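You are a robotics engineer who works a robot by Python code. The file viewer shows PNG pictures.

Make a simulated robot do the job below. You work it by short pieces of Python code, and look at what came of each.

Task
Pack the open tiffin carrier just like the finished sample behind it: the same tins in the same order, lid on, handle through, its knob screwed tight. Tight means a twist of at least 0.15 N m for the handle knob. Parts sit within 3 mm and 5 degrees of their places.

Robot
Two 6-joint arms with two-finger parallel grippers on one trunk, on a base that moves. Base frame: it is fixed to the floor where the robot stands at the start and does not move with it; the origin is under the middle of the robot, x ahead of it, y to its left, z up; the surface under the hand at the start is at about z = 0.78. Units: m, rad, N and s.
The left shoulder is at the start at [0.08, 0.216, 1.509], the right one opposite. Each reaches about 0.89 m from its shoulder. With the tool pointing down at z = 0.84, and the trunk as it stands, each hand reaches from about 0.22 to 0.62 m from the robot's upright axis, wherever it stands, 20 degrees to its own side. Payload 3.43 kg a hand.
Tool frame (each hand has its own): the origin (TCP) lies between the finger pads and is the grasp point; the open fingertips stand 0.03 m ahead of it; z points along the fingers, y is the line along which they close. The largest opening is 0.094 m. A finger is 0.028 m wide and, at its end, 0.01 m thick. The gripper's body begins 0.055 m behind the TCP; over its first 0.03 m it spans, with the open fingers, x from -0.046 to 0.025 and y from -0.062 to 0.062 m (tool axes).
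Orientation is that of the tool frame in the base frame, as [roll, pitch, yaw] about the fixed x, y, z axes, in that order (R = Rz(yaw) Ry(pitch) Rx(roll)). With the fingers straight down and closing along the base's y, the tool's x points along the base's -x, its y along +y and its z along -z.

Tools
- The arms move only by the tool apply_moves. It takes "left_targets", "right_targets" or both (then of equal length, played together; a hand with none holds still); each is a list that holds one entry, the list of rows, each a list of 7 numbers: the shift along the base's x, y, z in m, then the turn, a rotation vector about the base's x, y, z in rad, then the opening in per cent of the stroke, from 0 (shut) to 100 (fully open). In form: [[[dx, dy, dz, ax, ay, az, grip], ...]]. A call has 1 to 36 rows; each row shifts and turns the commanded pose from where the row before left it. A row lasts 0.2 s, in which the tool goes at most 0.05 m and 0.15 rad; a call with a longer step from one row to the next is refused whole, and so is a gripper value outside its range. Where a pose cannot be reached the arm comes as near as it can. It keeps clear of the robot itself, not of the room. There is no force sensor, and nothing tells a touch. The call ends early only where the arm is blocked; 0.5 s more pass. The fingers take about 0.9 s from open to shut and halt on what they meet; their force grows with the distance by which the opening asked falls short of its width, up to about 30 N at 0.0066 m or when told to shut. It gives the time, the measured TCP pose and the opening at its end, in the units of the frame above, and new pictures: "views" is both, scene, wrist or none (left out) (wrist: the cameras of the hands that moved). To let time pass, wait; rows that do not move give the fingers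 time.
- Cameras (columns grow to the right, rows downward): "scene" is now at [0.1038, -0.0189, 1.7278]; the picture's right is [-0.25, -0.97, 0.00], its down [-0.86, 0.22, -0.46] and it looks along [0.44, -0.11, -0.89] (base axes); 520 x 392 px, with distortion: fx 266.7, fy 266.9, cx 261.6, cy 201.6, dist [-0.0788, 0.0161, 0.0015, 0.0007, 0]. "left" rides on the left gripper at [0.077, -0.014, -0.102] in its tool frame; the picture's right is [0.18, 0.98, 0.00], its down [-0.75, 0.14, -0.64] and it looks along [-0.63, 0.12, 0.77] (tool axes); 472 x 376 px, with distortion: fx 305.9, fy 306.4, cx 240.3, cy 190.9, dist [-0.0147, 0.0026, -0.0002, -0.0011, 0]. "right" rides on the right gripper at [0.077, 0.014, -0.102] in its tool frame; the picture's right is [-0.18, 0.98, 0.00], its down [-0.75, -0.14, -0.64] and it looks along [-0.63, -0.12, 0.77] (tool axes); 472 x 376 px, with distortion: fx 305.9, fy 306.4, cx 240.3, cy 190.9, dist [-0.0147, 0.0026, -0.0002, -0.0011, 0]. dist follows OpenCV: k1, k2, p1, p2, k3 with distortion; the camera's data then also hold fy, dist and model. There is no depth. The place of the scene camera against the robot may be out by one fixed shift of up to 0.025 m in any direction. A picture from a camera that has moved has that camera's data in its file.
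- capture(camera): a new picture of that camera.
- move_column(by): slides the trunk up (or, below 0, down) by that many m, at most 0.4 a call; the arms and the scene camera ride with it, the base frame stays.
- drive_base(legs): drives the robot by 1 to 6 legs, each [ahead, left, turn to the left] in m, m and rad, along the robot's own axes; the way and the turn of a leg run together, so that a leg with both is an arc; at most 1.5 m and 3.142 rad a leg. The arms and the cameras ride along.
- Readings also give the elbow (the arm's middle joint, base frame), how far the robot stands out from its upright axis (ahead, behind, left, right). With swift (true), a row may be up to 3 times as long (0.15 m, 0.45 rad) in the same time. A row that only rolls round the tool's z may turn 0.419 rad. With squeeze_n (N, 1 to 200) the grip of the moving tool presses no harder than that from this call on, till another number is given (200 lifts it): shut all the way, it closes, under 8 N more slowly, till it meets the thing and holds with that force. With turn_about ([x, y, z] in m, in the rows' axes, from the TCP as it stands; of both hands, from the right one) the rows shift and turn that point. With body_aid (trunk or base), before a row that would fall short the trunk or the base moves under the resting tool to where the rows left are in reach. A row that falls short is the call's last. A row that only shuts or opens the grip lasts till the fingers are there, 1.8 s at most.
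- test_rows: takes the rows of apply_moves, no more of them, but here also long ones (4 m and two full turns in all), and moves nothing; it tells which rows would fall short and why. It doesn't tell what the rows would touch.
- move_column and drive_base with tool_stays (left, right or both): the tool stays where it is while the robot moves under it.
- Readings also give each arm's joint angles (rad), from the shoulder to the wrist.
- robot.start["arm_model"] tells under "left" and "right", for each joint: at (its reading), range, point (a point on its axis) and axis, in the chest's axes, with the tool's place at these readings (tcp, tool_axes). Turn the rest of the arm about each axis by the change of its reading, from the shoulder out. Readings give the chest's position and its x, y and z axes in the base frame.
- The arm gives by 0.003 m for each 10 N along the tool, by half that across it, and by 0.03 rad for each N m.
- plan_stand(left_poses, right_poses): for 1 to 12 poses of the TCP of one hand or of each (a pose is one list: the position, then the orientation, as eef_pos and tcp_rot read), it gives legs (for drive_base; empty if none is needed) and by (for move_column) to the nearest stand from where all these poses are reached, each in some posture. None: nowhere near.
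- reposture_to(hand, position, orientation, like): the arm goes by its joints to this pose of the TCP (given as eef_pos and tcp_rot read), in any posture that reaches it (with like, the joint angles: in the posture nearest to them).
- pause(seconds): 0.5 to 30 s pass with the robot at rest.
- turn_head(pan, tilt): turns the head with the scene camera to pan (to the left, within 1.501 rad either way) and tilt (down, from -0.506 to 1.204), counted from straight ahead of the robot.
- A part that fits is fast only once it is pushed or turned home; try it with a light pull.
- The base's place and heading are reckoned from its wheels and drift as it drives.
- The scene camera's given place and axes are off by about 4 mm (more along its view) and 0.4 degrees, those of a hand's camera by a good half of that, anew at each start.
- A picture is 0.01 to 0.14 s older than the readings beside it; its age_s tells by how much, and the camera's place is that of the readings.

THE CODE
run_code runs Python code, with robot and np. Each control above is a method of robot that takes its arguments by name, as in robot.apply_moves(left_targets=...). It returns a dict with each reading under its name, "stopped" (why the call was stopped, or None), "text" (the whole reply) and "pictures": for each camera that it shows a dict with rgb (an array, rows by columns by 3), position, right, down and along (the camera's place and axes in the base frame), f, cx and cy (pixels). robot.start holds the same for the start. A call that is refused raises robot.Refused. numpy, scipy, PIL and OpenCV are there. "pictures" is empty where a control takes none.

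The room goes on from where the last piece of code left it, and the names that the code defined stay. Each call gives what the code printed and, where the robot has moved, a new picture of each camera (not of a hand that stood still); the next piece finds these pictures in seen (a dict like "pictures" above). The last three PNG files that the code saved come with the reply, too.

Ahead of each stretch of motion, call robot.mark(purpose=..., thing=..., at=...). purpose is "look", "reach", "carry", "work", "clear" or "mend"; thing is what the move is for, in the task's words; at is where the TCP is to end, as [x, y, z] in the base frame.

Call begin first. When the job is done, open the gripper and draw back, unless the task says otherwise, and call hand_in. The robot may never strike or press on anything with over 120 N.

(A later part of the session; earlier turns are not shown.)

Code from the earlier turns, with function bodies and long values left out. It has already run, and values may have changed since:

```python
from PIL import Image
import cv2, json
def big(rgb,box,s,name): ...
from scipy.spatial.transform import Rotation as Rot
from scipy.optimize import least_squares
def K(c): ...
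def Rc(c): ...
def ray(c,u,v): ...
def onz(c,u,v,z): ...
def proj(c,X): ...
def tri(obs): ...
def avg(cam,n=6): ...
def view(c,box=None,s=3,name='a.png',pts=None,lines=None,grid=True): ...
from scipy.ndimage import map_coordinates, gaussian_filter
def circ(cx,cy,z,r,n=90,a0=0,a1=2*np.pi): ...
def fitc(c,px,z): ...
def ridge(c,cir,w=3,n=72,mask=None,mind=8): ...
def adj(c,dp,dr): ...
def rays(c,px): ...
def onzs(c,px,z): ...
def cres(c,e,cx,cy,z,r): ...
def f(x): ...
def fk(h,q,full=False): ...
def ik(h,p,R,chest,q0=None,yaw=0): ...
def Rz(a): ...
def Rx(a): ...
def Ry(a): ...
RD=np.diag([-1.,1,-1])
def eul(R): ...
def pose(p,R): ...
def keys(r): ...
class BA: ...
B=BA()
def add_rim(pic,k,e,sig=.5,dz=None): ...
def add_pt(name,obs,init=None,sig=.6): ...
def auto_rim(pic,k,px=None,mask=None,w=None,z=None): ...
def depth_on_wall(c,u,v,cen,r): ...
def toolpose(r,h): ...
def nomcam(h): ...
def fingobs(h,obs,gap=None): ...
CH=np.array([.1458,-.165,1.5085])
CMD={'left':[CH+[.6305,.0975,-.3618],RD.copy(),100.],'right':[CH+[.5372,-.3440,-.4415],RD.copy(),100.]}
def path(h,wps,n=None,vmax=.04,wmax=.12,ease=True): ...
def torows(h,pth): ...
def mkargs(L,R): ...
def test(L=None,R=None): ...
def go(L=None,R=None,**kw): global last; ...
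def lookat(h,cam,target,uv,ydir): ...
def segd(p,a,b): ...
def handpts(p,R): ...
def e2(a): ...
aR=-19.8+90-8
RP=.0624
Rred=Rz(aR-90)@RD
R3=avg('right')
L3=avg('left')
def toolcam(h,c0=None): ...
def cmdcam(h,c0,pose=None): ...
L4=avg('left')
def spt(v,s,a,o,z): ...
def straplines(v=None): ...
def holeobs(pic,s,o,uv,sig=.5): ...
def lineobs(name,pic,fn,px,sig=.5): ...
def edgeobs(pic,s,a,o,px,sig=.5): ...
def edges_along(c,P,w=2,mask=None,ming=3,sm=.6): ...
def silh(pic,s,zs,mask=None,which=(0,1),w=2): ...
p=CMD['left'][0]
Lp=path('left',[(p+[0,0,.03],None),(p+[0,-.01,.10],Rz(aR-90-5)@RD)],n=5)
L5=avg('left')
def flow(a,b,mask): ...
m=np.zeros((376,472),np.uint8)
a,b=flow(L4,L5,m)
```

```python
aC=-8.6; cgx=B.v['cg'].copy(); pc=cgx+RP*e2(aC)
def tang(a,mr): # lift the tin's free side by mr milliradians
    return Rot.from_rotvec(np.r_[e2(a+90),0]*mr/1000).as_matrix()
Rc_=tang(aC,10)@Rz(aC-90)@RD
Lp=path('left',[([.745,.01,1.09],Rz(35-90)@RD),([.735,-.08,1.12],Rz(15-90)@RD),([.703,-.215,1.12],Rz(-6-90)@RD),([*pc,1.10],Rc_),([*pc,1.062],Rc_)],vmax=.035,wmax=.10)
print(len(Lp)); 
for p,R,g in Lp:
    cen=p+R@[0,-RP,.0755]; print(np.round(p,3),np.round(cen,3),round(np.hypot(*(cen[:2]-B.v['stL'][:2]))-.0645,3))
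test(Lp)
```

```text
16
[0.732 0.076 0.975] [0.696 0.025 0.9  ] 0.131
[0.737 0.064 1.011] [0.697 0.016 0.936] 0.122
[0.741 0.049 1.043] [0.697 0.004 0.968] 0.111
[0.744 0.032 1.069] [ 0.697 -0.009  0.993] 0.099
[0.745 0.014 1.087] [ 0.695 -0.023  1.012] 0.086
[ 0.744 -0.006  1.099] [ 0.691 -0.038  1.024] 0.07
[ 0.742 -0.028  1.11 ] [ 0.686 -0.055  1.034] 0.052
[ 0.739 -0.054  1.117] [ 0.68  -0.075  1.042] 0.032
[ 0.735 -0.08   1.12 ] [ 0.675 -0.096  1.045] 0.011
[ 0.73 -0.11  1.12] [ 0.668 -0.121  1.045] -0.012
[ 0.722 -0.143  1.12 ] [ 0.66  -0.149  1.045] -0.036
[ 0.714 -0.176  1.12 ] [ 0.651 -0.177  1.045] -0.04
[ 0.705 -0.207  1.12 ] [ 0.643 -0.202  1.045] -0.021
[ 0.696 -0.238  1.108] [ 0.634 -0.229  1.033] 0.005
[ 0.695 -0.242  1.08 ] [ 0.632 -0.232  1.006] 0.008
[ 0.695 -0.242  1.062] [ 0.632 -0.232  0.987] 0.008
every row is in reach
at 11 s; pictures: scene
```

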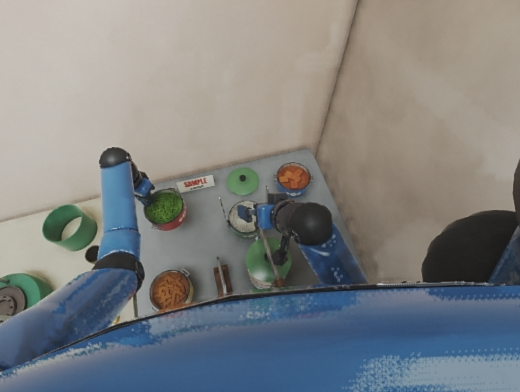

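```python
def chain(h,*segs):
    save=list(CMD[h]); out=[]
    for wps,kw in segs:
        out+=path(h,wps,**kw); CMD[h]=list(out[-1])
    CMD[h]=save; return out
Lp=chain('left',([([.745,.01,1.09],Rz(35-90)@RD),([.735,-.08,1.12],Rz(15-90)@RD),([*pc,1.118],Rc_)],dict(vmax=.035,wmax=.10)),([([*pc,1.063],None)],dict(n=4)))
go(Lp)
R6=avg('right');L6=avg('left');S6=avg('scene')
B.pics['R6']=(R6,'R',None); B.v['pR6']=B.v['pR3'].copy()
c6=dict(B.cam('R3')); c6['rgb']=R6['rgb']; del B.pics['R6'],B.v['pR6']
print(R6['position'],R3['position'])
view(c6,(120,0,360,200),5,'a.png')
a,b=flow(L4,L6,m); print(np.median(b-a,0),np.std(b-a,0))
```

```text
left at [ 0.6942 -0.2431  1.0628] err mm [-0.6 -1.3 -0.2] mrad [-1.9  0.9  3.3] w 0.0044 q [-0.557, 0.604, 0.0, 1.197, 0.005, -1.81, -1.157]
t 15.6 trunk [-0.84, 0.0]
[ 0.3882 -0.2614  1.1699] [ 0.388  -0.26    1.1709]
[0.1147 0.1674] [0.5781 0.3804]
at 16 s; pictures: scene, left, a.png
```

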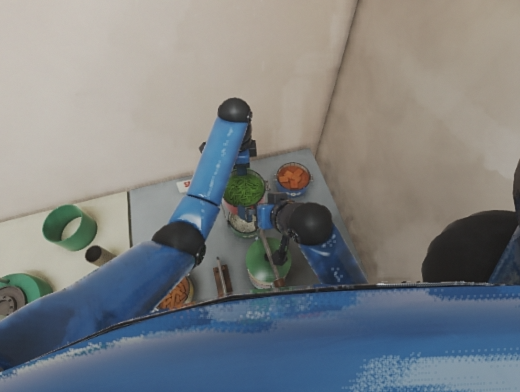

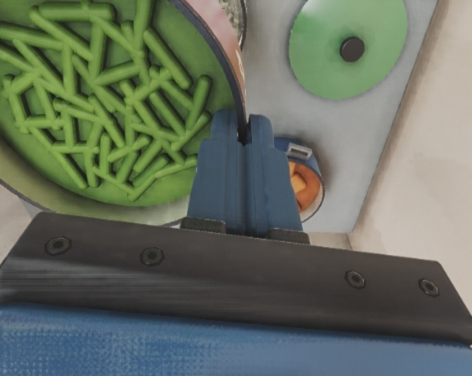

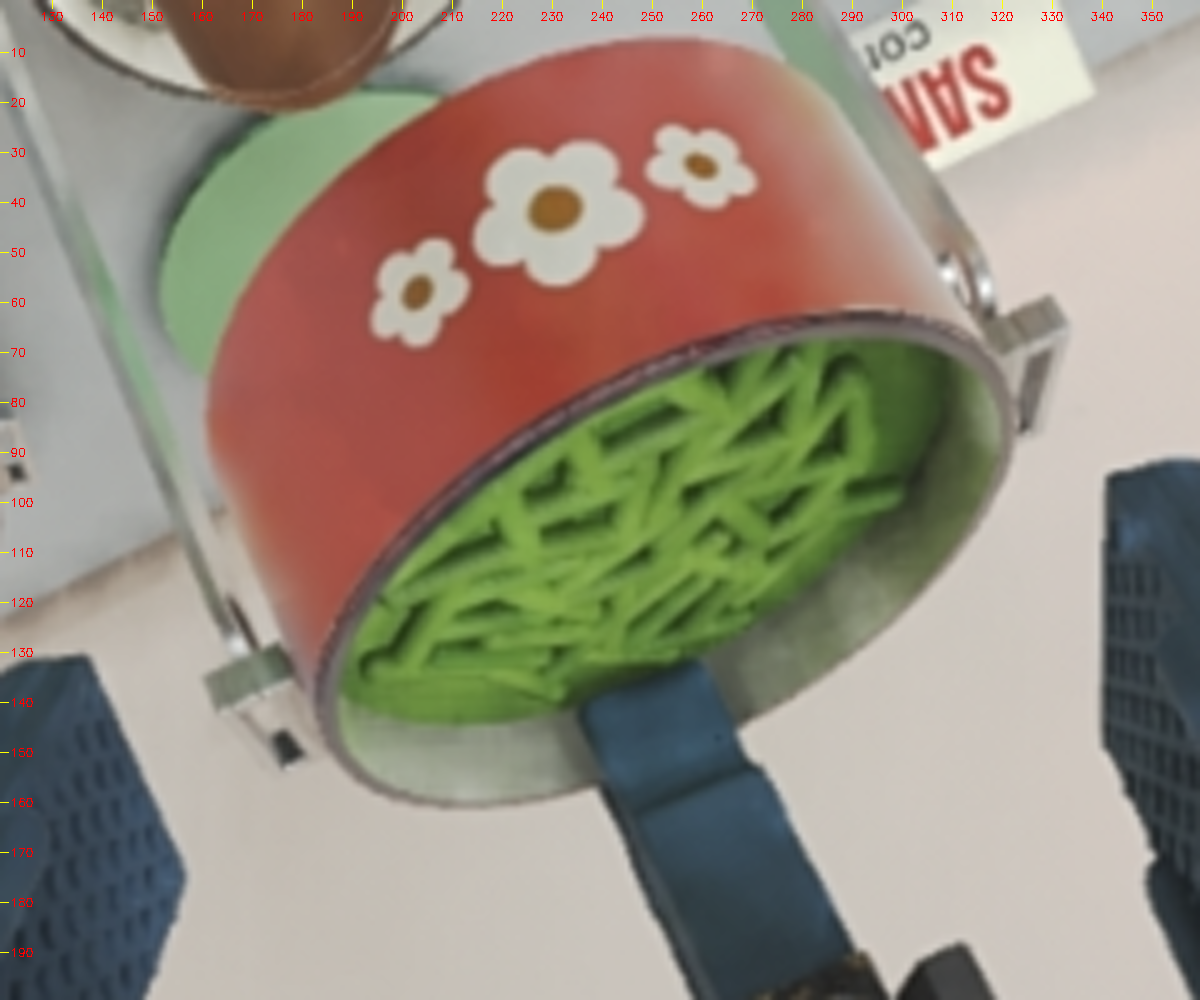

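```python
mm=np.zeros((376,472),np.uint8); mm[45:135,15:120]=255; mm[0:30,300:340]=255
a,b=flow(R3,R6,mm); print(np.median(b-a,0),np.std(b-a,0))
view(c6,(295,35,345,95),16,'a.png');view(c6,(150,105,200,165),16,'b.png')
```

```text
[ 0.0864 -0.0299] [0.2506 0.2398]
at 16 s; pictures: a.png, b.png
```

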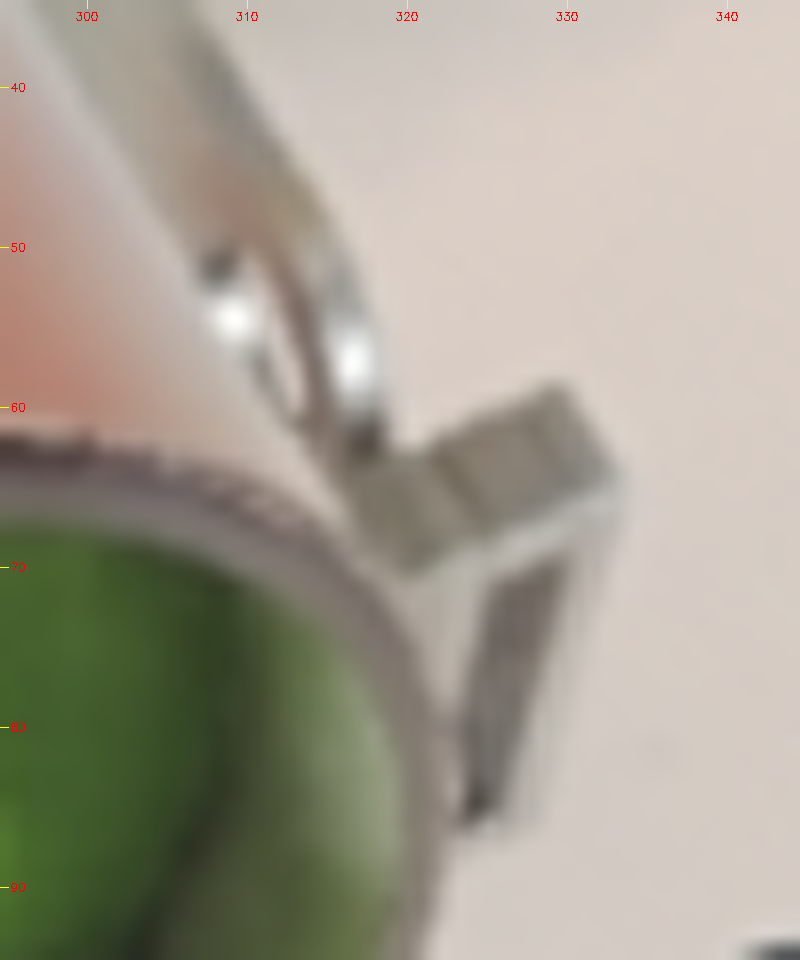

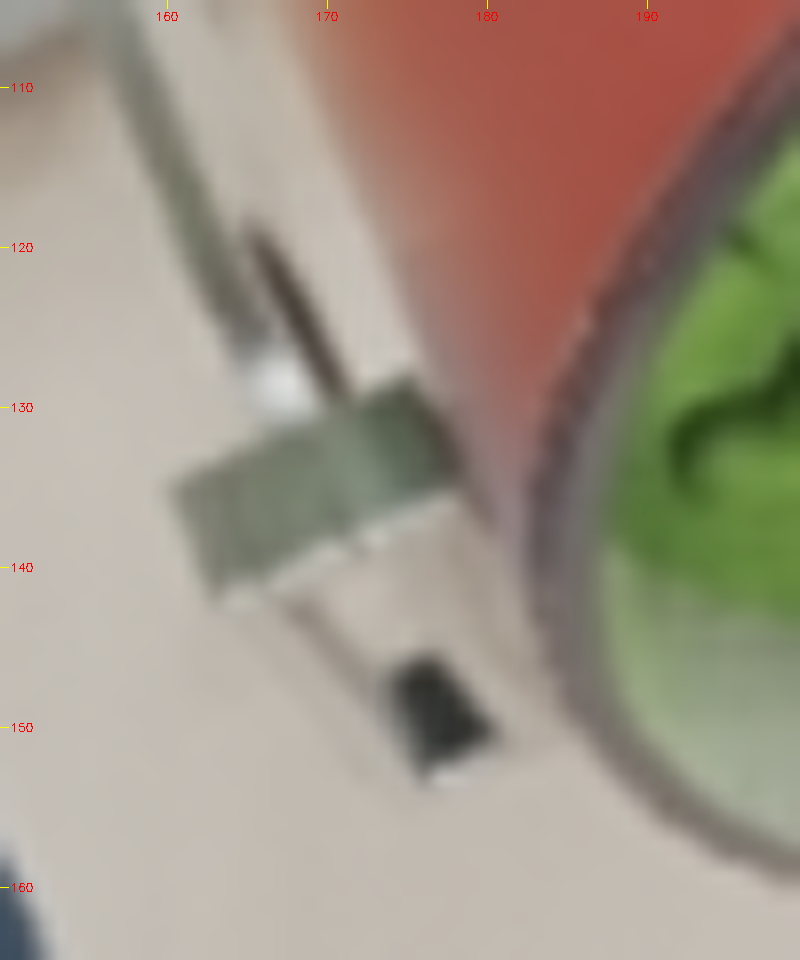

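```python
TG=np.array([.0648,.0785,.0729,.0027,.0155,.0125,.010,.007,.0645,.06]) # rim r, ear outer, slot mid, slot half, Lo, Li, ear dz, ear h, body r, body h
def tinpts(g):
    r,ro,sm,sh,Lo,Li,dz,h,rb,hb=g; P={}
    for s,n in((1,'L'),(-1,'R')):
        P[n+'nob']=[-Lo,s*ro,-dz-h];P[n+'not']=[-Lo,s*ro,-dz]
        P[n+'sno']=[-Li,s*(sm+sh),-dz];P[n+'sni']=[-Li,s*(sm-sh),-dz];P[n+'sfo']=[Li,s*(sm+sh),-dz];P[n+'sfi']=[Li,s*(sm-sh),-dz]
    return {k:np.array(a) for k,a in P.items()}
def T(x,P): return np.atleast_2d(P)@Rot.from_rotvec(x[3:6]).as_matrix().T+x[:3]
def tinlines(x,g):
    r,ro,sm,sh,Lo,Li,dz,h,rb,hb=g; out=[circ(0,0,0,r),circ(0,0,-hb,rb,a0=np.pi/2,a1=1.5*np.pi)]
    for s in(1,-1):
        out+=[[[-Lo,s*.064,-dz],[-Lo,s*ro,-dz],[Lo,s*ro,-dz],[Lo,s*.064,-dz]],[[-Lo,s*.064,-dz-h],[-Lo,s*ro,-dz-h],[-Lo,s*ro,-dz]],[[a*Li,s*(sm+b*sh),-dz] for a,b in((1,1),(1,-1),(-1,-1),(-1,1),(1,1))]]
    return [T(x,np.array(L)) for L in out]
def curve_res(c,P,e):
    pp=proj(c,P); a=pp[:-1];d=pp[1:]-a; t=np.clip(((e[:,None]-a)*d).sum(2)/(d*d).sum(1),0,1)
    df=e[:,None]-a-t[...,None]*d; k=np.linalg.norm(df,axis=2).argmin(1); i=np.arange(len(e))
    return (df[i,k,0]*d[k,1]-df[i,k,1]*d[k,0])/np.linalg.norm(d[k],axis=1)
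def fittin(c,obs,x0,g0,gs,maskrim,maskbot):
    x=np.r_[x0,g0]; er=eb=None
    for it in range(3):
        def f(x):
            g=x[6:];P=tinpts(g); res=[(proj(c,T(x,P[k]))[0]-uv)/.45 for k,uv in obs.items()]
            if er is not None:
                res+=[curve_res(c,T(x,circ(0,0,0,g[0],n=180)),er)/.5,curve_res(c,T(x,circ(0,0,-g[9],g[8],n=180)),eb)/.6]
            return np.concatenate(res+[(g-g0)/gs,(x[3:6]-x0[3:6])/.03])
        s=least_squares(f,x,x_scale=1e-3,loss='soft_l1',f_scale=2); x=s.x
        if it<2:
            er=edges_along(c,T(x,circ(0,0,0,x[6],n=30,a0=-1.3,a1=1.4)),w=2.5 if it==0 else 1.5,mask=maskrim)
            eb=edges_along(c,T(x,circ(0,0,-x[15],x[14],n=24,a0=np.pi-1.2,a1=np.pi+1.2)),w=5 if it==0 else 2,mask=maskbot)
    print('cost',round(s.cost,1),len(er),len(eb),'pose',x[:6],'+-',np.round(1000*np.sqrt(np.diag(np.linalg.inv(s.jac.T@s.jac)))[:6],1)); print('geom',x[6:])
    for sg in(1,-1):
        ear=T(x,[0,sg*x[8],-x[12]-x[13]])[0]; st=spt(B.v,sg,0,0,B.v['car'][4]+B.v['car'][3])[0]; print(' loop - strap top, mm',np.round((ear-st)*1000,1))
    return x
obs=dict(Lnob=(329.5,58.3),Lnot=(333.3,64.3),Lsni=(325.2,71),Lsno=(330.2,68.7),Lsfo=(325.8,85.3),Rnob=(160.2,135.2),Rnot=(163,142.3),Rsno=(166.6,142.3),Rsfo=(175.9,153.8),Rsfi=(181,150.9))
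gs=np.array([.0005,.001,.0002,.001,.001,.001,.003,.003,.001,.003])
xt=fittin(c6,obs,np.array([.633,-.2325,1.049,0,0,-.01]),TG,gs,lambda u,v:not(232<u<272),None)
view(c6,(150,0,345,170),6,'a.png',lines=tinlines(xt,xt[6:]))
```

```text
cost 5.8 22 24 pose [ 0.6304 -0.2324  1.048  -0.0017  0.001  -0.045 ] +- [0.9 0.2 0.6 3.6 8.4 6.7]
geom [0.0647 0.0778 0.0729 0.0025 0.0155 0.0121 0.0091 0.007  0.0648 0.0552]
 loop - strap top, mm [-0.2  0.   8.9]
 loop - strap top, mm [-5.3  0.   9.2]
at 16 s; pictures: a.png
```

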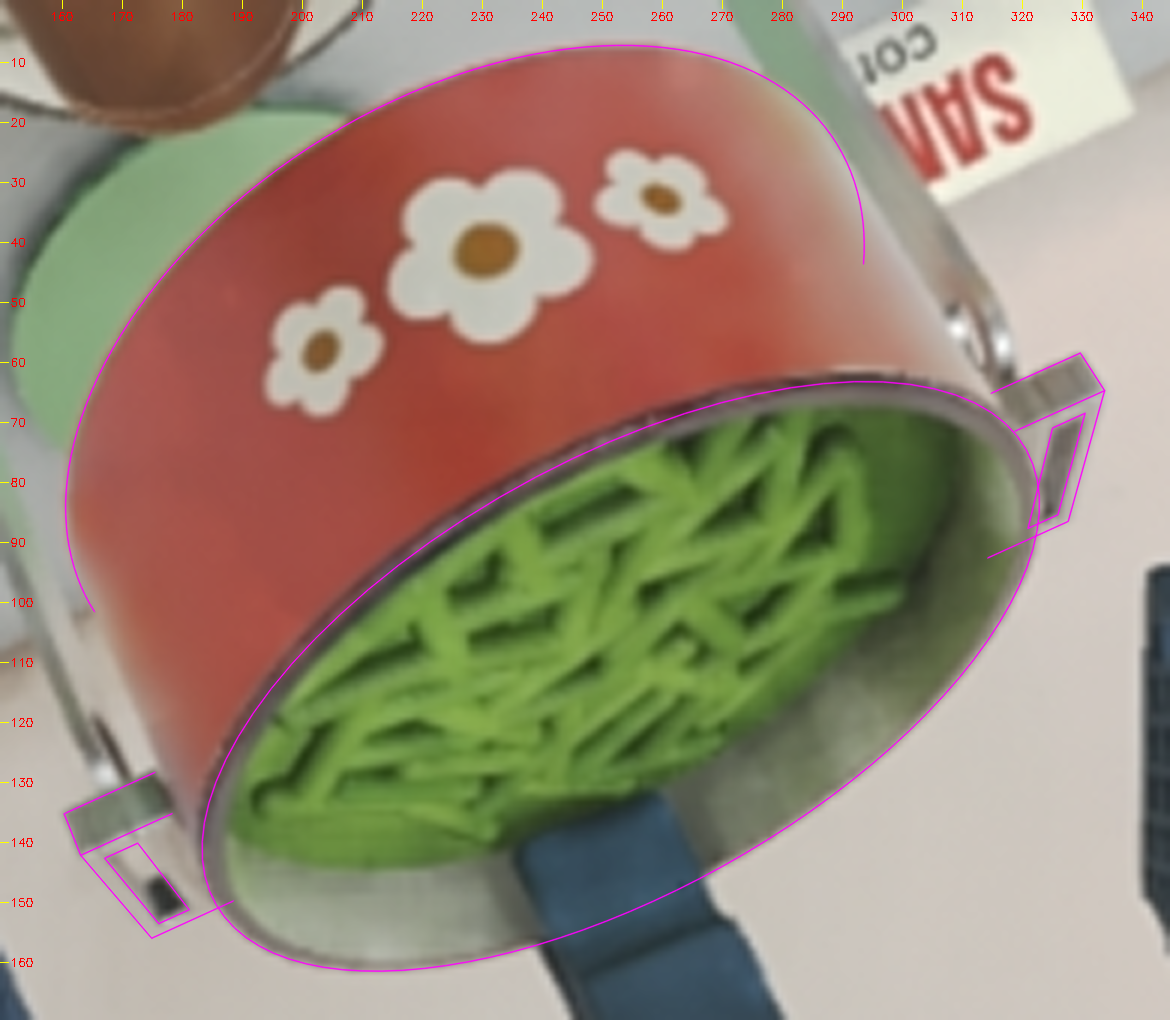

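```python
def oncyl(c,x,uv,r):
    R=Rot.from_rotvec(x[3:6]).as_matrix(); o=R.T@(c['position']-x[:3]); d=R.T@ray(c,*uv)
    a=d[:2]@d[:2];b=2*d[:2]@o[:2];cc=o[:2]@o[:2]-r*r;t=(-b-np.sqrt(b*b-4*a*cc))/(2*a);X=o+t*d
    return round(np.degrees(np.arctan2(-X[1],-X[0])),2),round(X[2],4)
for uv in[(230.7,41.3),(203.2,58.2),(260,32.8)]: print(oncyl(c6,xt,uv,.065))
# beans: L3 (before pinch) to L6 (now), on the plane of the beans
c3=cmdcam('left',L3,(np.array([.7305,.0883,.925]),Rred)); cN=cmdcam('left',L6)
def ortho(c,cen,z,ang,n=500,s=.00025):
    u,v=np.meshgrid((np.arange(n)-n/2)*s,(np.arange(n)-n/2)*s); P=np.c_[u.ravel(),v.ravel(),np.zeros(n*n)]@Rz(ang).T+[*cen,z]
    pp=proj(c,P).reshape(n,n,2).astype(np.float32); return {'rgb':cv2.remap(c['rgb'],pp[...,0],pp[...,1],cv2.INTER_CUBIC)}
o3=ortho(c3,(.6992,.0366),.8245,-19.8); o6=ortho(cN,cgx,.8245+1.063-.8555+.0005,-90.6)
Image.fromarray(np.hstack([o3['rgb'],o6['rgb']])).save('a.png')
mk=((o3['rgb'].sum(2)>0)&(o6['rgb'].sum(2)>0)).astype(np.uint8)*255; mk=cv2.erode(mk,np.ones((25,25))); u,v=np.meshgrid(np.arange(500),np.arange(500)); mk[np.hypot(u-250,v-250)>180]=0
a,b=flow(o3,o6,mk); M,inl=cv2.estimateAffinePartial2D(a-250,b-250,ransacReprojThreshold=2.5); print(len(a),inl.sum(),np.degrees(np.arctan2(M[1,0],M[0,0])),np.hypot(M[0,0],M[1,0]),M[:,2]*.25)
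eL6=ridge(toolcam('left',L6) if False else cN,(*cgx,1.049,.0637),w=7,n=180,mask=lambda u,v:3<u and 3<v<205 and not(u>190 and v>100)); print(len(eL6),[np.array(fitc(cN,eL6,z)) for z in(1.047,1.049,1.051)])
```

```text
(np.float64(-0.15), np.float64(-0.0297))
(np.float64(19.57), np.float64(-0.0295))
(np.float64(-19.97), np.float64(-0.0295))
60 35 -2.331094162520692 1.002038178577777 [-1.6675 -1.1021]
27 [array([ 0.6303, -0.2302,  1.047 ,  0.0648]), array([ 0.6314, -0.2291,  1.049 ,  0.0637]), array([ 0.6324, -0.2279,  1.051 ,  0.0626])]
at 16 s; pictures: a.png
```

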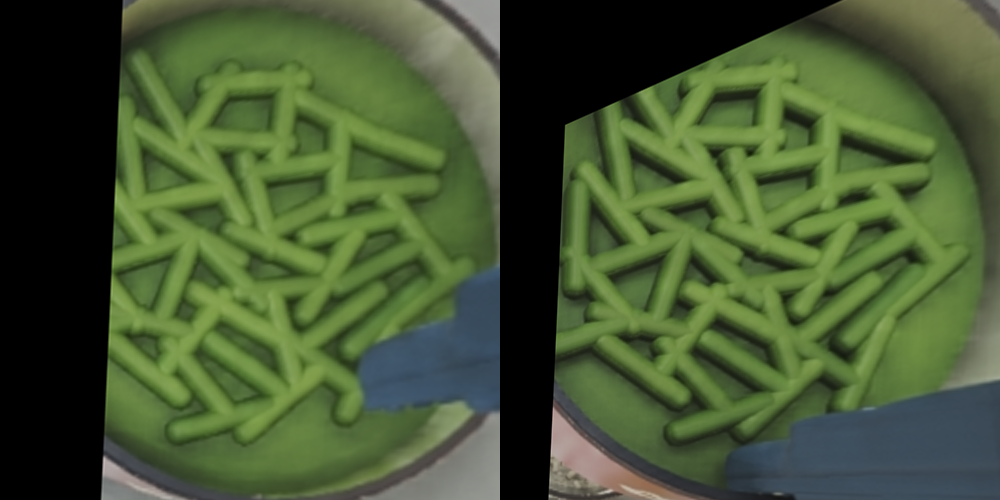

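```python
def about(h,cen,dR,dp):
    p,R,g=CMD[h]; return (np.array(cen)+dR@(p-cen)+dp,dR@R,g)
tgt=about('left',xt[:3],Rz(2.1),[.002,0,-.007])
go(path('left',[tgt],n=2))
def viewer(n=6):
    c=dict(B.cam('R3')); c['rgb']=avg('right',n)['rgb']; return c
c7=viewer()
def track(ca,cb,obs,xa,xb,g,win=13):
    P=tinpts(g); ks=list(obs); p0=np.float32([obs[k] for k in ks]); p1=p0+np.float32([proj(cb,T(xb,P[k]))[0]-proj(ca,T(xa,P[k]))[0] for k in ks])
    ga,gb=[cv2.cvtColor(x['rgb'],cv2.COLOR_RGB2GRAY) for x in(ca,cb)]
    p2,st,_=cv2.calcOpticalFlowPyrLK(ga,gb,p0,p1.copy(),winSize=(win,win),maxLevel=0,flags=cv2.OPTFLOW_USE_INITIAL_FLOW)
    print(np.round(p2-p1,1).tolist()); return {k:tuple(p2[i]) for i,k in enumerate(ks)}
xp=xt[:6]+[.002,0,-.007,0,0,np.radians(2.1)]
def two(c,x=None,name='a.png',boxes=((290,30,340,90),(150,100,200,160))):
    ims=[]
    for b in boxes:
        view(c,b,12,name,lines=None if x is None else tinlines(x,x[6:])); ims.append(np.array(Image.open(name)))
    Image.fromarray(np.hstack(ims)).save(name)
two(c7,None,'a.png');two(c7,np.r_[xp,xt[6:]],'b.png')
```

```text
left at [ 0.6973 -0.2412  1.0553] err mm [ 0.2 -1.8 -0.7] mrad [ 0.5  4.6 -2.3] w 0.0044 q [-0.552, 0.607, 0.0, 1.169, 0.005, -1.789, -1.133]
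t 16.5 trunk [-0.84, 0.0]
at 16 s; pictures: scene, left, a.png, b.png
```

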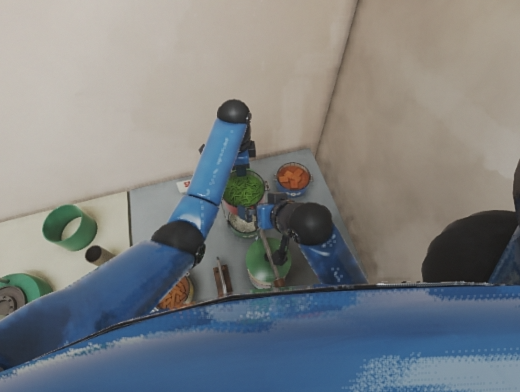

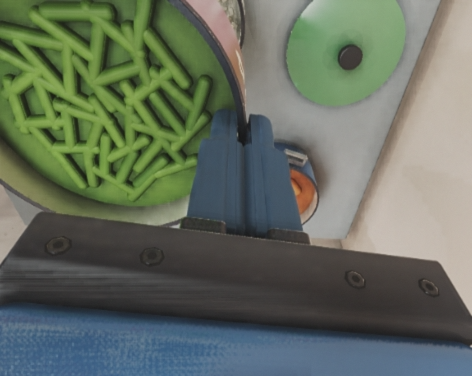

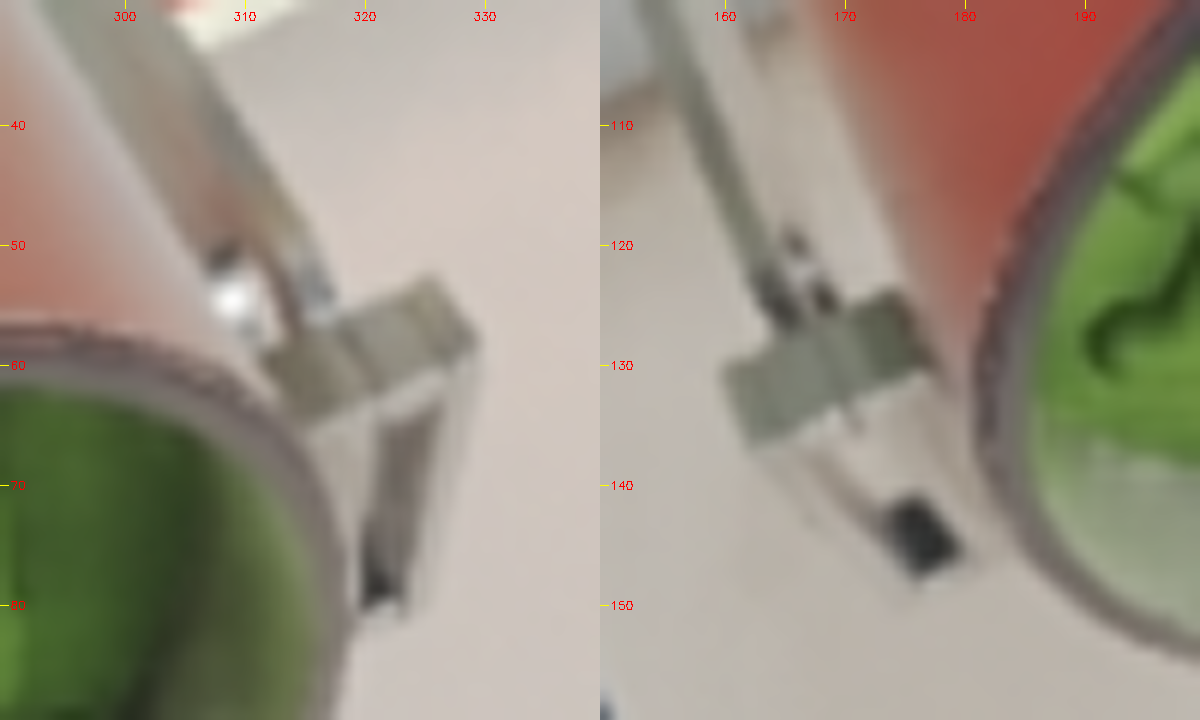

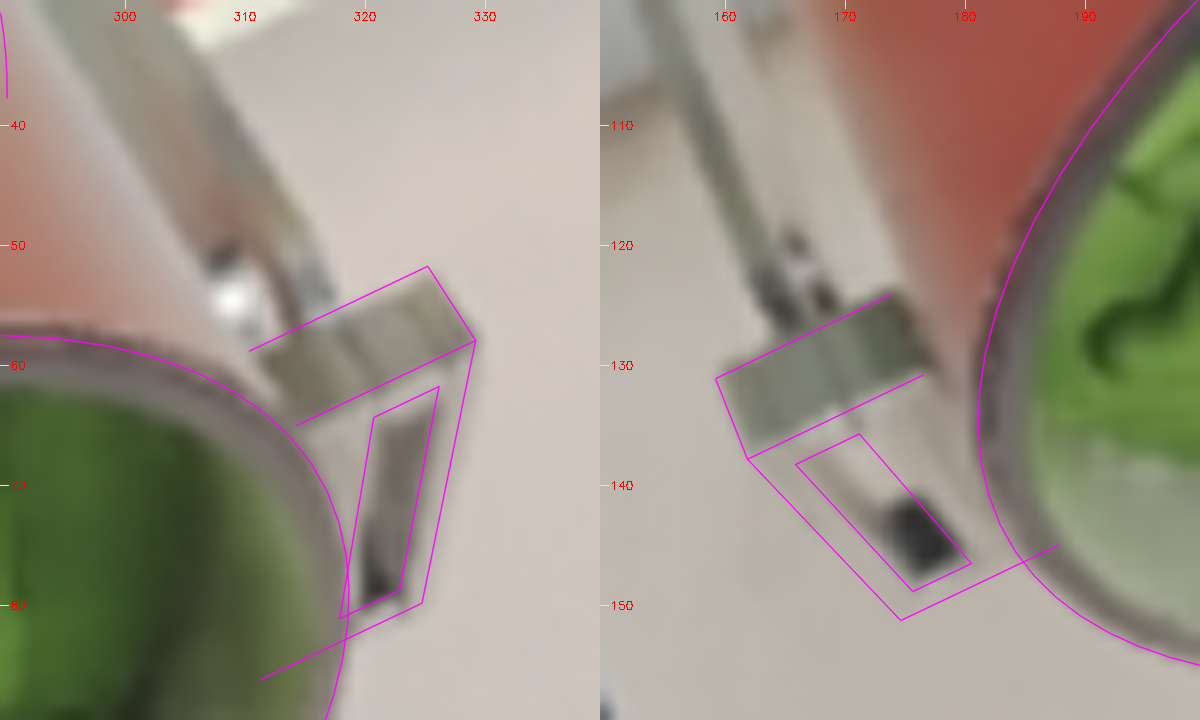

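```python
G=xt[6:].copy(); gs2=np.full(10,.0001)
obs7=track(c6,c7,obs,xt,xp,G)
obs7=dict(Lnob=(325.6,52.3),Lnot=(329.5,58.2),Lsni=(321.2,65),Lsno=(326.4,62.5),Lsfo=(323,79.5),Rnob=(159.6,130.3),Rnot=(162.3,137),Rsno=(165.9,137.3),Rsfo=(175.5,148.2),Rsfi=(180.3,145.5))
x7=fittin(c7,obs7,xp,G,gs2,lambda u,v:not(228<u<272),None)
```

```text
[[1.0, 0.800000011920929], [1.0, 0.800000011920929], [0.6000000238418579, 0.6000000238418579], [0.699999988079071, 0.6000000238418579], [-0.20000000298023224, 1.2000000476837158], [-0.0, -1.899999976158142], [0.20000000298023224, -0.20000000298023224], [0.20000000298023224, -0.10000000149011612], [-0.20000000298023224, -0.10000000149011612], [-0.0, -0.0]]
cost 2.9 22 23 pose [ 0.6328 -0.2319  1.0409 -0.0003  0.001  -0.021 ] +- [0.3 0.2 0.2 3.6 3.7 6.5]
geom [0.0647 0.0778 0.073  0.0025 0.0155 0.0121 0.0091 0.007  0.0648 0.0552]
 loop - strap top, mm [0.4 0.6 1.9]
 loop - strap top, mm [-1.1  0.5  1.9]
at 16 s; pictures: none, as the robot has not moved
```

```python
t1=about('left',x7[:3],Rz(.5),[.0003,-.0005,-.001]); t2=(t1[0]+[0,0,-.014],t1[1],0)
go([t1]+[(t1[0]+[0,0,-d],t1[1],0) for d in(.004,.009,.014)])
c8=viewer(); L8=avg('left',3)
xp=x7[:6]+[.0003,-.0005,-.015,0,0,np.radians(.5)]
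two(c8,None,'a.png',((285,20,335,80),(145,90,195,150)));two(c8,np.r_[xp,G],'b.png',((285,20,335,80),(145,90,195,150)))
a,b=flow(L6,L8,m); print(np.median(b-a,0),np.std(b-a,0))
```

```text
left at [ 0.6983 -0.2408  1.0416] err mm [ 0.8 -1.4  0.6] mrad [ 1.4  3.5 -3.1] w 0.0044 q [-0.552, 0.606, 0.0, 1.127, 0.005, -1.747, -1.126]
t 17.6 trunk [-0.84, 0.0]
[ 0.0082 -0.0568] [0.0874 0.0959]
at 18 s; pictures: scene, left, a.png, b.png
```

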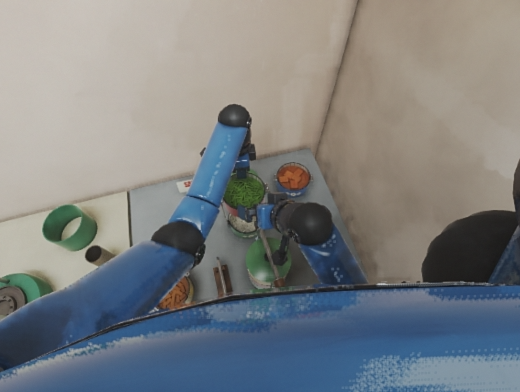

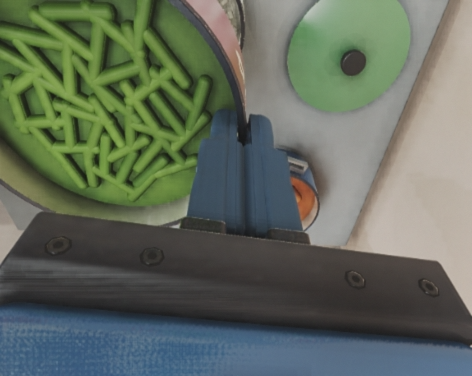

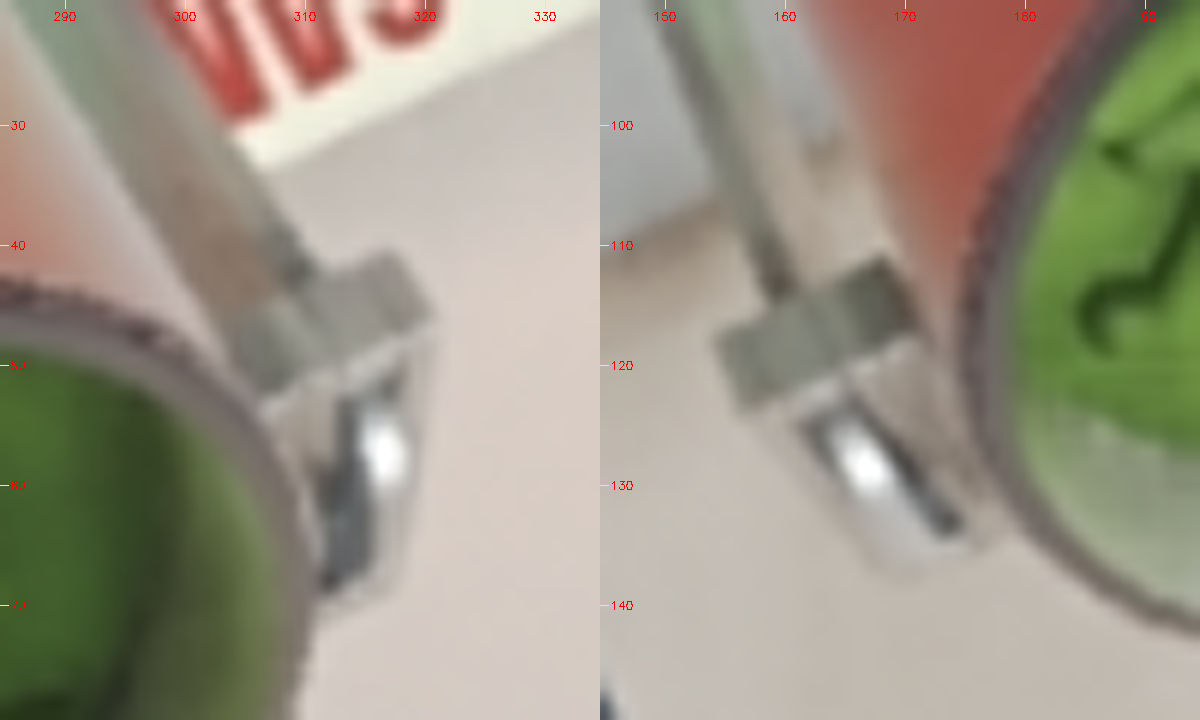

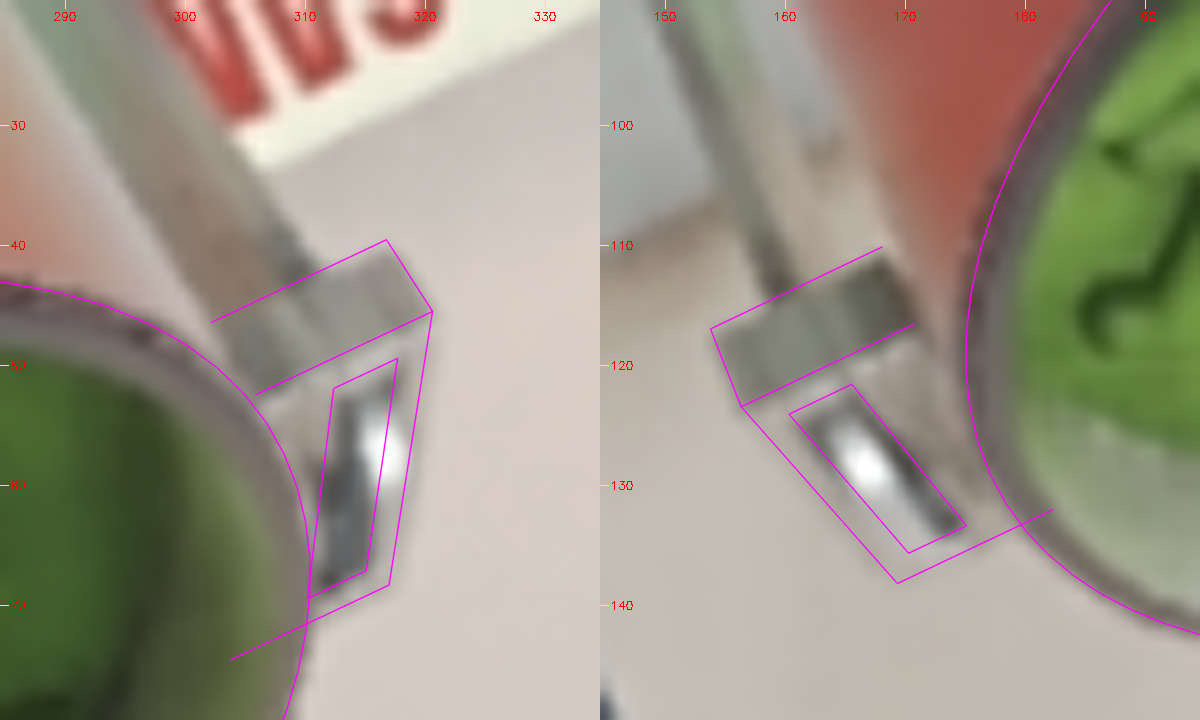

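```python
p=CMD['left'][0].copy()
Lp=path('left',[([p[0],p[1],.922],None)],n=7)
test(Lp); go(Lp)
c9=viewer(); L9=avg('left',3); S9=avg('scene')
a,b=flow(L6,L9,m); print(np.median(b-a,0),np.std(b-a,0))
xp9=xp+[0,0,.922-p[2],0,0,0]
view(c9,(100,0,340,145),5,'a.png',lines=straplines()+tinlines(xp9,G))
view(S9,(200,170,300,260),9,'b.png')
```

```text
every row is in reach
left at [ 0.6981 -0.2398  0.9218] err mm [ 0.6 -0.4 -0.2] mrad [ 1.4  3.5 -3.1] w 0.0044 q [-0.55, 0.712, 0.0, 0.553, 0.005, -1.279, -1.129]
t 19.5 trunk [-0.84, 0.0]
[ 0.0154 -0.1324] [0.1234 0.1784]
at 19 s; pictures: scene, left, a.png, b.png
```

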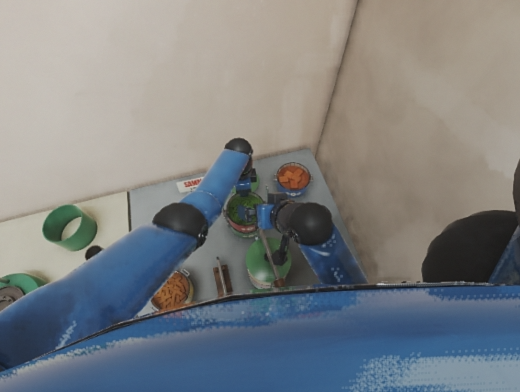

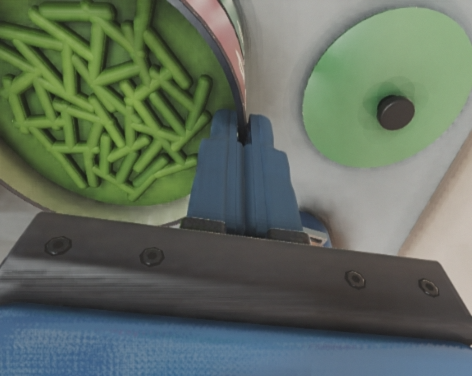

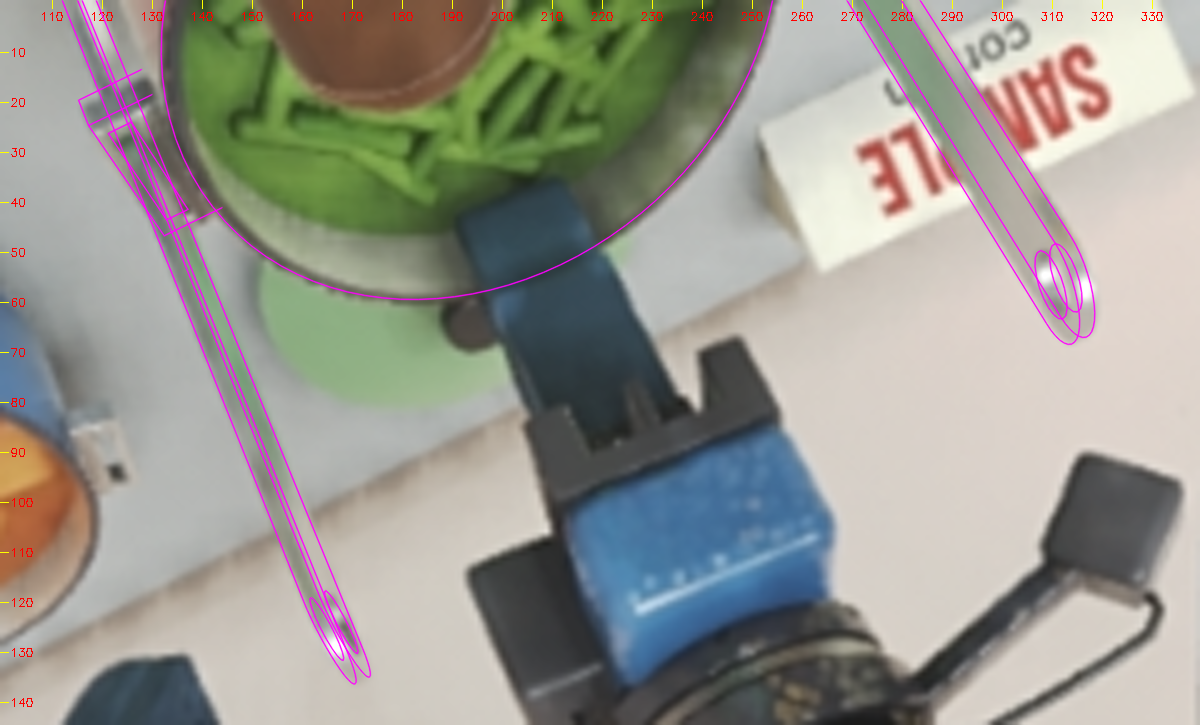

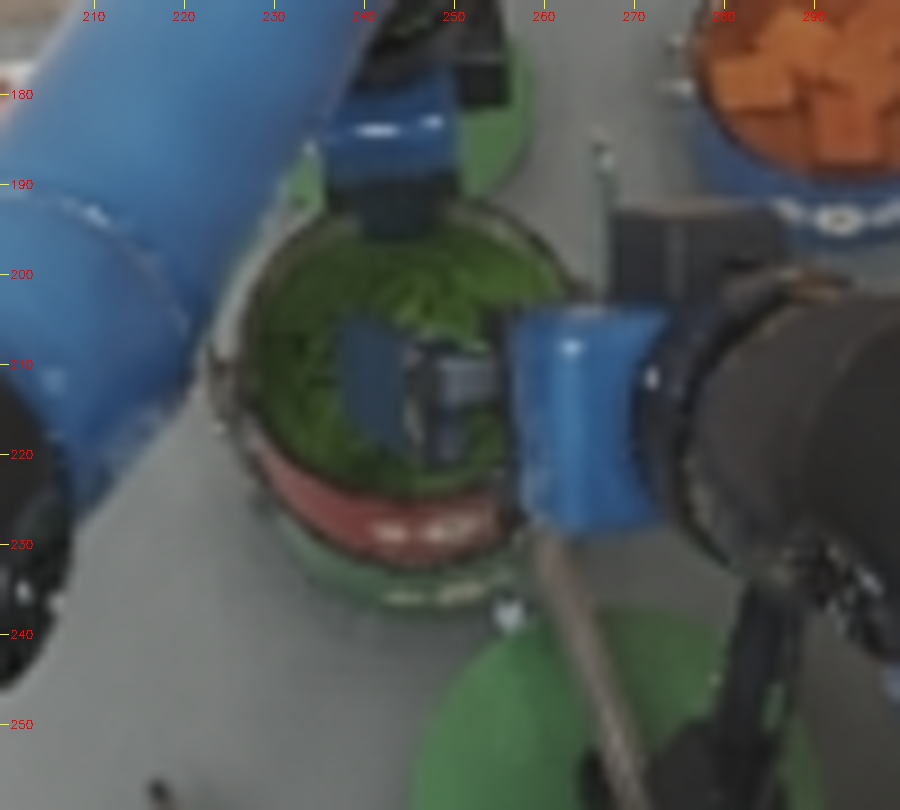

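```python
def rimz(c,x,a0=-1.2,a1=1.2,mask=None,w=4):
    e=edges_along(c,T(x,circ(0,0,0,G[0],n=40,a0=a0,a1=a1)),w=w,mask=mask,ming=6)
    def f(d): return np.r_[curve_res(c,T(x+[d[0],d[1],d[2],0,0,0],circ(0,0,0,G[0],n=180)),e)/.4,d[0]/.0005]
    s=least_squares(f,np.zeros(3),x_scale=1e-3,loss='soft_l1'); return x[:3]+s.x,len(e),round(s.cost,1)
mk9=lambda u,v:not(188<u<228) and u>146
print(rimz(c9,xp9,mask=mk9,w=2))
p=CMD['left'][0].copy()
go(path('left',[([p[0],p[1],.9105],None)],n=3))
c10=viewer(); L10=avg('left',3)
a,b=flow(L6,L10,m); print(np.median(b-a,0),np.std(b-a,0))
xp10=xp9+[0,0,.9105-.922,0,0,0]
print(xp10,rimz(c10,xp10,mask=mk9))
view(c10,(100,0,340,145),5,'a.png',lines=straplines()+tinlines(xp10,G))
```

```text
(array([ 0.6332, -0.23  ,  0.9069]), 24, np.float64(5.4))
left at [ 0.698  -0.2401  0.9118] err mm [ 0.5 -0.7  1.3] mrad [ 1.5  4.5 -3.1] w 0.0044 q [-0.55, 0.764, 0.0, 0.415, 0.005, -1.19, -1.129]
t 20.5 trunk [-0.84, 0.0]
[ 0.0742 -0.0164] [0.1069 0.1578]
[ 0.6331 -0.2324  0.8954 -0.0003  0.001  -0.0122] (array([ 0.6332, -0.2304,  0.8968]), 23, np.float64(7.2))
at 20 s; pictures: scene, left, a.png
```

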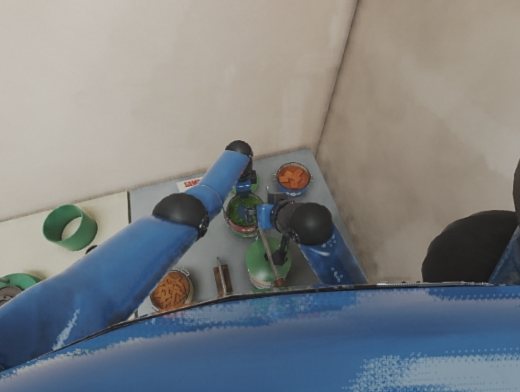

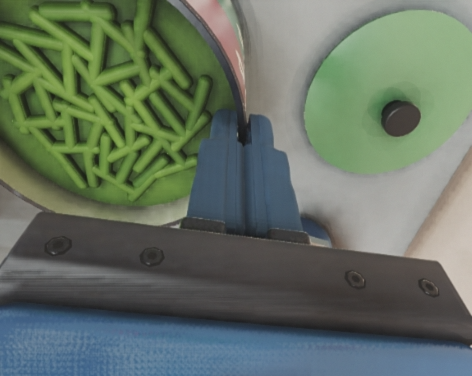

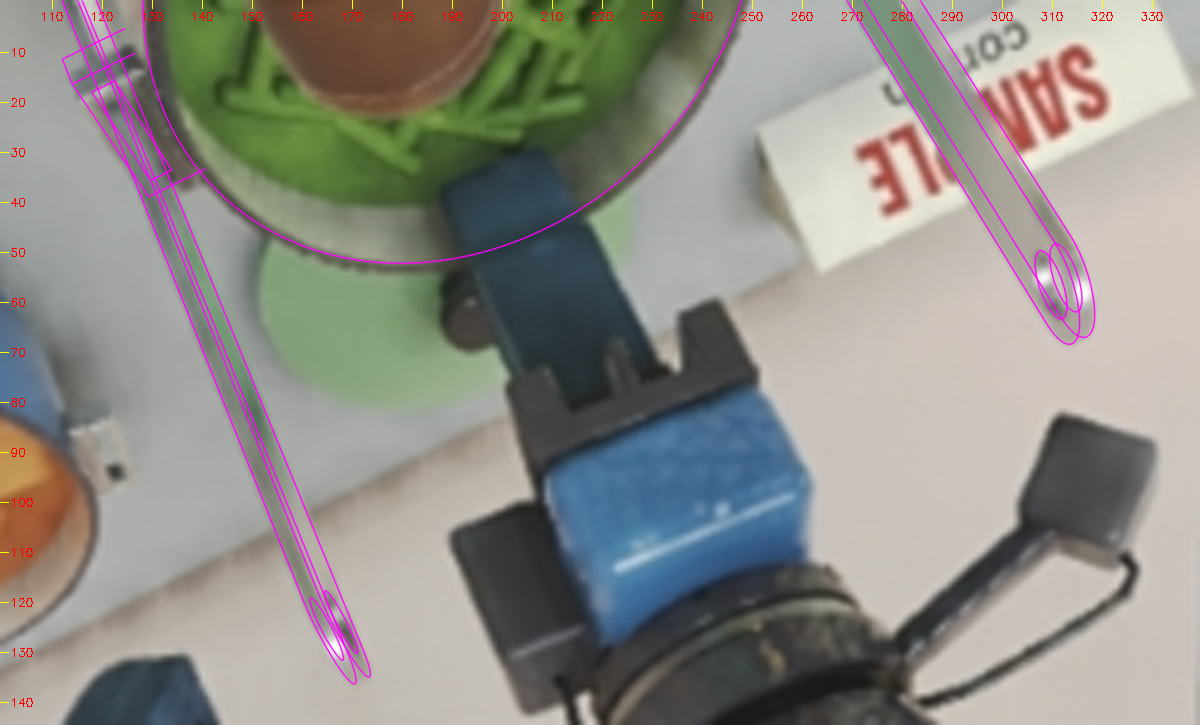

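```python
SEAT_RED=[CMD['left'][0].copy(),CMD['left'][1].copy()]
B.pic('S9',S9,'S'); 
add_rim('S3','y',auto_rim('S3','y',mask=lambda u,v:v<300))
B.solve(); B.show('cy','cg','car','htip','hhead')
for pic,uvs in [('S0',[(225.5,221.5),(199.5,253)]),('S1',[(179.5,231),(152.3,264.5)]),('S2',[(185.3,271.8)])]:
    for uv in uvs:
        X=onz(B.cam(pic),*uv,.831)[:2]-B.v['cy']; print(pic,np.linalg.norm(X).round(4),np.degrees(np.arctan2(X[1],X[0])).round(1))
aY=32.; py=B.v['cy']+RP*e2(aY); Ryel=Rz(aY-90)@RD
for z in(.93,.95,.97,1.0): print(z,ik('left',[*py,z],Ryel,CH)[:2])
p=CMD['left'][0].copy()
rel=[(p,CMD['left'][1],20.)]
CMDs=list(CMD['left']); CMD['left']=list(rel[0])
Lp=rel+path('left',[(p+[0,0,.05],None),(p+[.008,.01,.10],None),([.69,-.12,1.02],Rz(-90)@RD),([.60,.04,.99],Rz(-72)@RD),([py[0]-.015,py[1]+.03,.95],Ryel,26)],vmax=.042)
CMD['left']=CMDs
for w in Lp: print(np.round(w[0],3),round(w[2]))
test(Lp)
```

```text
cost 139.9 {'e3L0': 2.0, 'edgeR1-1-1-1': 1.4}
cy [0.4427 0.0646] +- [1.3 1.1]
cg [ 0.6331 -0.2325] +- [1.1 0.7]
car [-0.0104  0.0729  0.003   0.0109  1.0121] +- [4.1 0.2 0.2 0.2 1.2]
htip [ 0.5203 -0.1019  0.8145] +- [ 5.   1.6 11.6]
hhead [ 0.3526 -0.1055  0.8141] +- [ 5.1  1.8 16.6]
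S0 0.0697 -50.6
S0 0.0733 131.9
S1 0.0743 -47.7
S1 0.0696 133.9
S2 0.0728 -49.7
0.93 (array([ 0.172 , -0.2263,  0.    ,  1.8746, -0.    , -1.6485, -1.1843]), np.float64(7.181477469896515e-10))
0.95 (array([ 0.172 , -0.2267,  0.    ,  1.9375, -0.    , -1.711 , -1.1843]), np.float64(7.757332529000648e-10))
0.97 (array([ 0.172 , -0.2236,  0.    ,  1.9975, -0.    , -1.7741, -1.1843]), np.float64(7.460219752665514e-10))
1.0 (array([ 0.172 , -0.2121,  0.    ,  2.0823, -0.    , -1.8703, -1.1843]), np.float64(5.687054290667436e-10))
[ 0.697 -0.239  0.91 ] 20
[ 0.697 -0.239  0.93 ] 20
[ 0.698 -0.239  0.971] 20
[ 0.705 -0.23   1.01 ] 20
[ 0.703 -0.204  1.016] 20
[ 0.697 -0.159  1.019] 20
[ 0.689 -0.116  1.02 ] 20
[ 0.677 -0.079  1.017] 20
[ 0.659 -0.043  1.011] 20
[ 0.638 -0.009  1.004] 20
[0.614 0.023 0.995] 20
[0.59  0.05  0.987] 21
[0.563 0.076 0.978] 22
[0.532 0.098 0.967] 24
[0.498 0.119 0.956] 25
[0.481 0.128 0.95 ] 26
every row is in reach
at 20 s; pictures: scene
```

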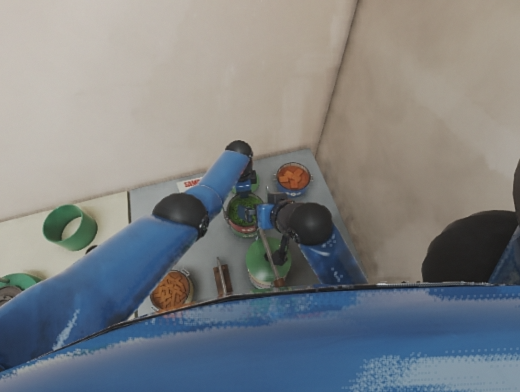

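```python
robot.mark(purpose='clear',thing='red tin',at=[.705,-.23,1.01])
go(Lp[:1])
robot.mark(purpose='reach',thing='yellow tin',at=[float(py[0]),float(py[1]),.856])
go(Lp[1:])
L11=avg('left');S11=avg('scene');c11=viewer()
B.pic('L11',L11,'L')
print(rimz(c11,xp10,mask=lambda u,v:u>146))
view(B.cam('L11'),None,2,'a.png',lines=[circ(*B.v['cy'],B.v['rim'][1],B.v['rim'][0])])
view(c11,(100,0,340,145),5,'b.png',lines=straplines()+tinlines(xp10+[0,0,.0014,0,0,0],G))
```

```text
left at [ 0.6979 -0.2403  0.9116] err mm [ 0.4 -0.9  1.1] mrad [ 1.3  2.5 -3.1] w 0.0192 q [-0.552, 0.756, 0.0, 0.433, 0.005, -1.197, -1.129]
t 21.1 trunk [-0.84, 0.0]
left at [0.4804 0.1275 0.9515] err mm [-0.2 -0.2  1.5] mrad [ 0.   1.9 -1.3] w 0.0244 q [0.291, -0.251, 0.0, 1.962, -0.002, -1.712, -1.302]
t 25.0 trunk [-0.84, 0.0]
(array([ 0.633 , -0.2305,  0.8962]), 37, np.float64(19.6))
at 25 s; pictures: scene, left, a.png, b.png
```

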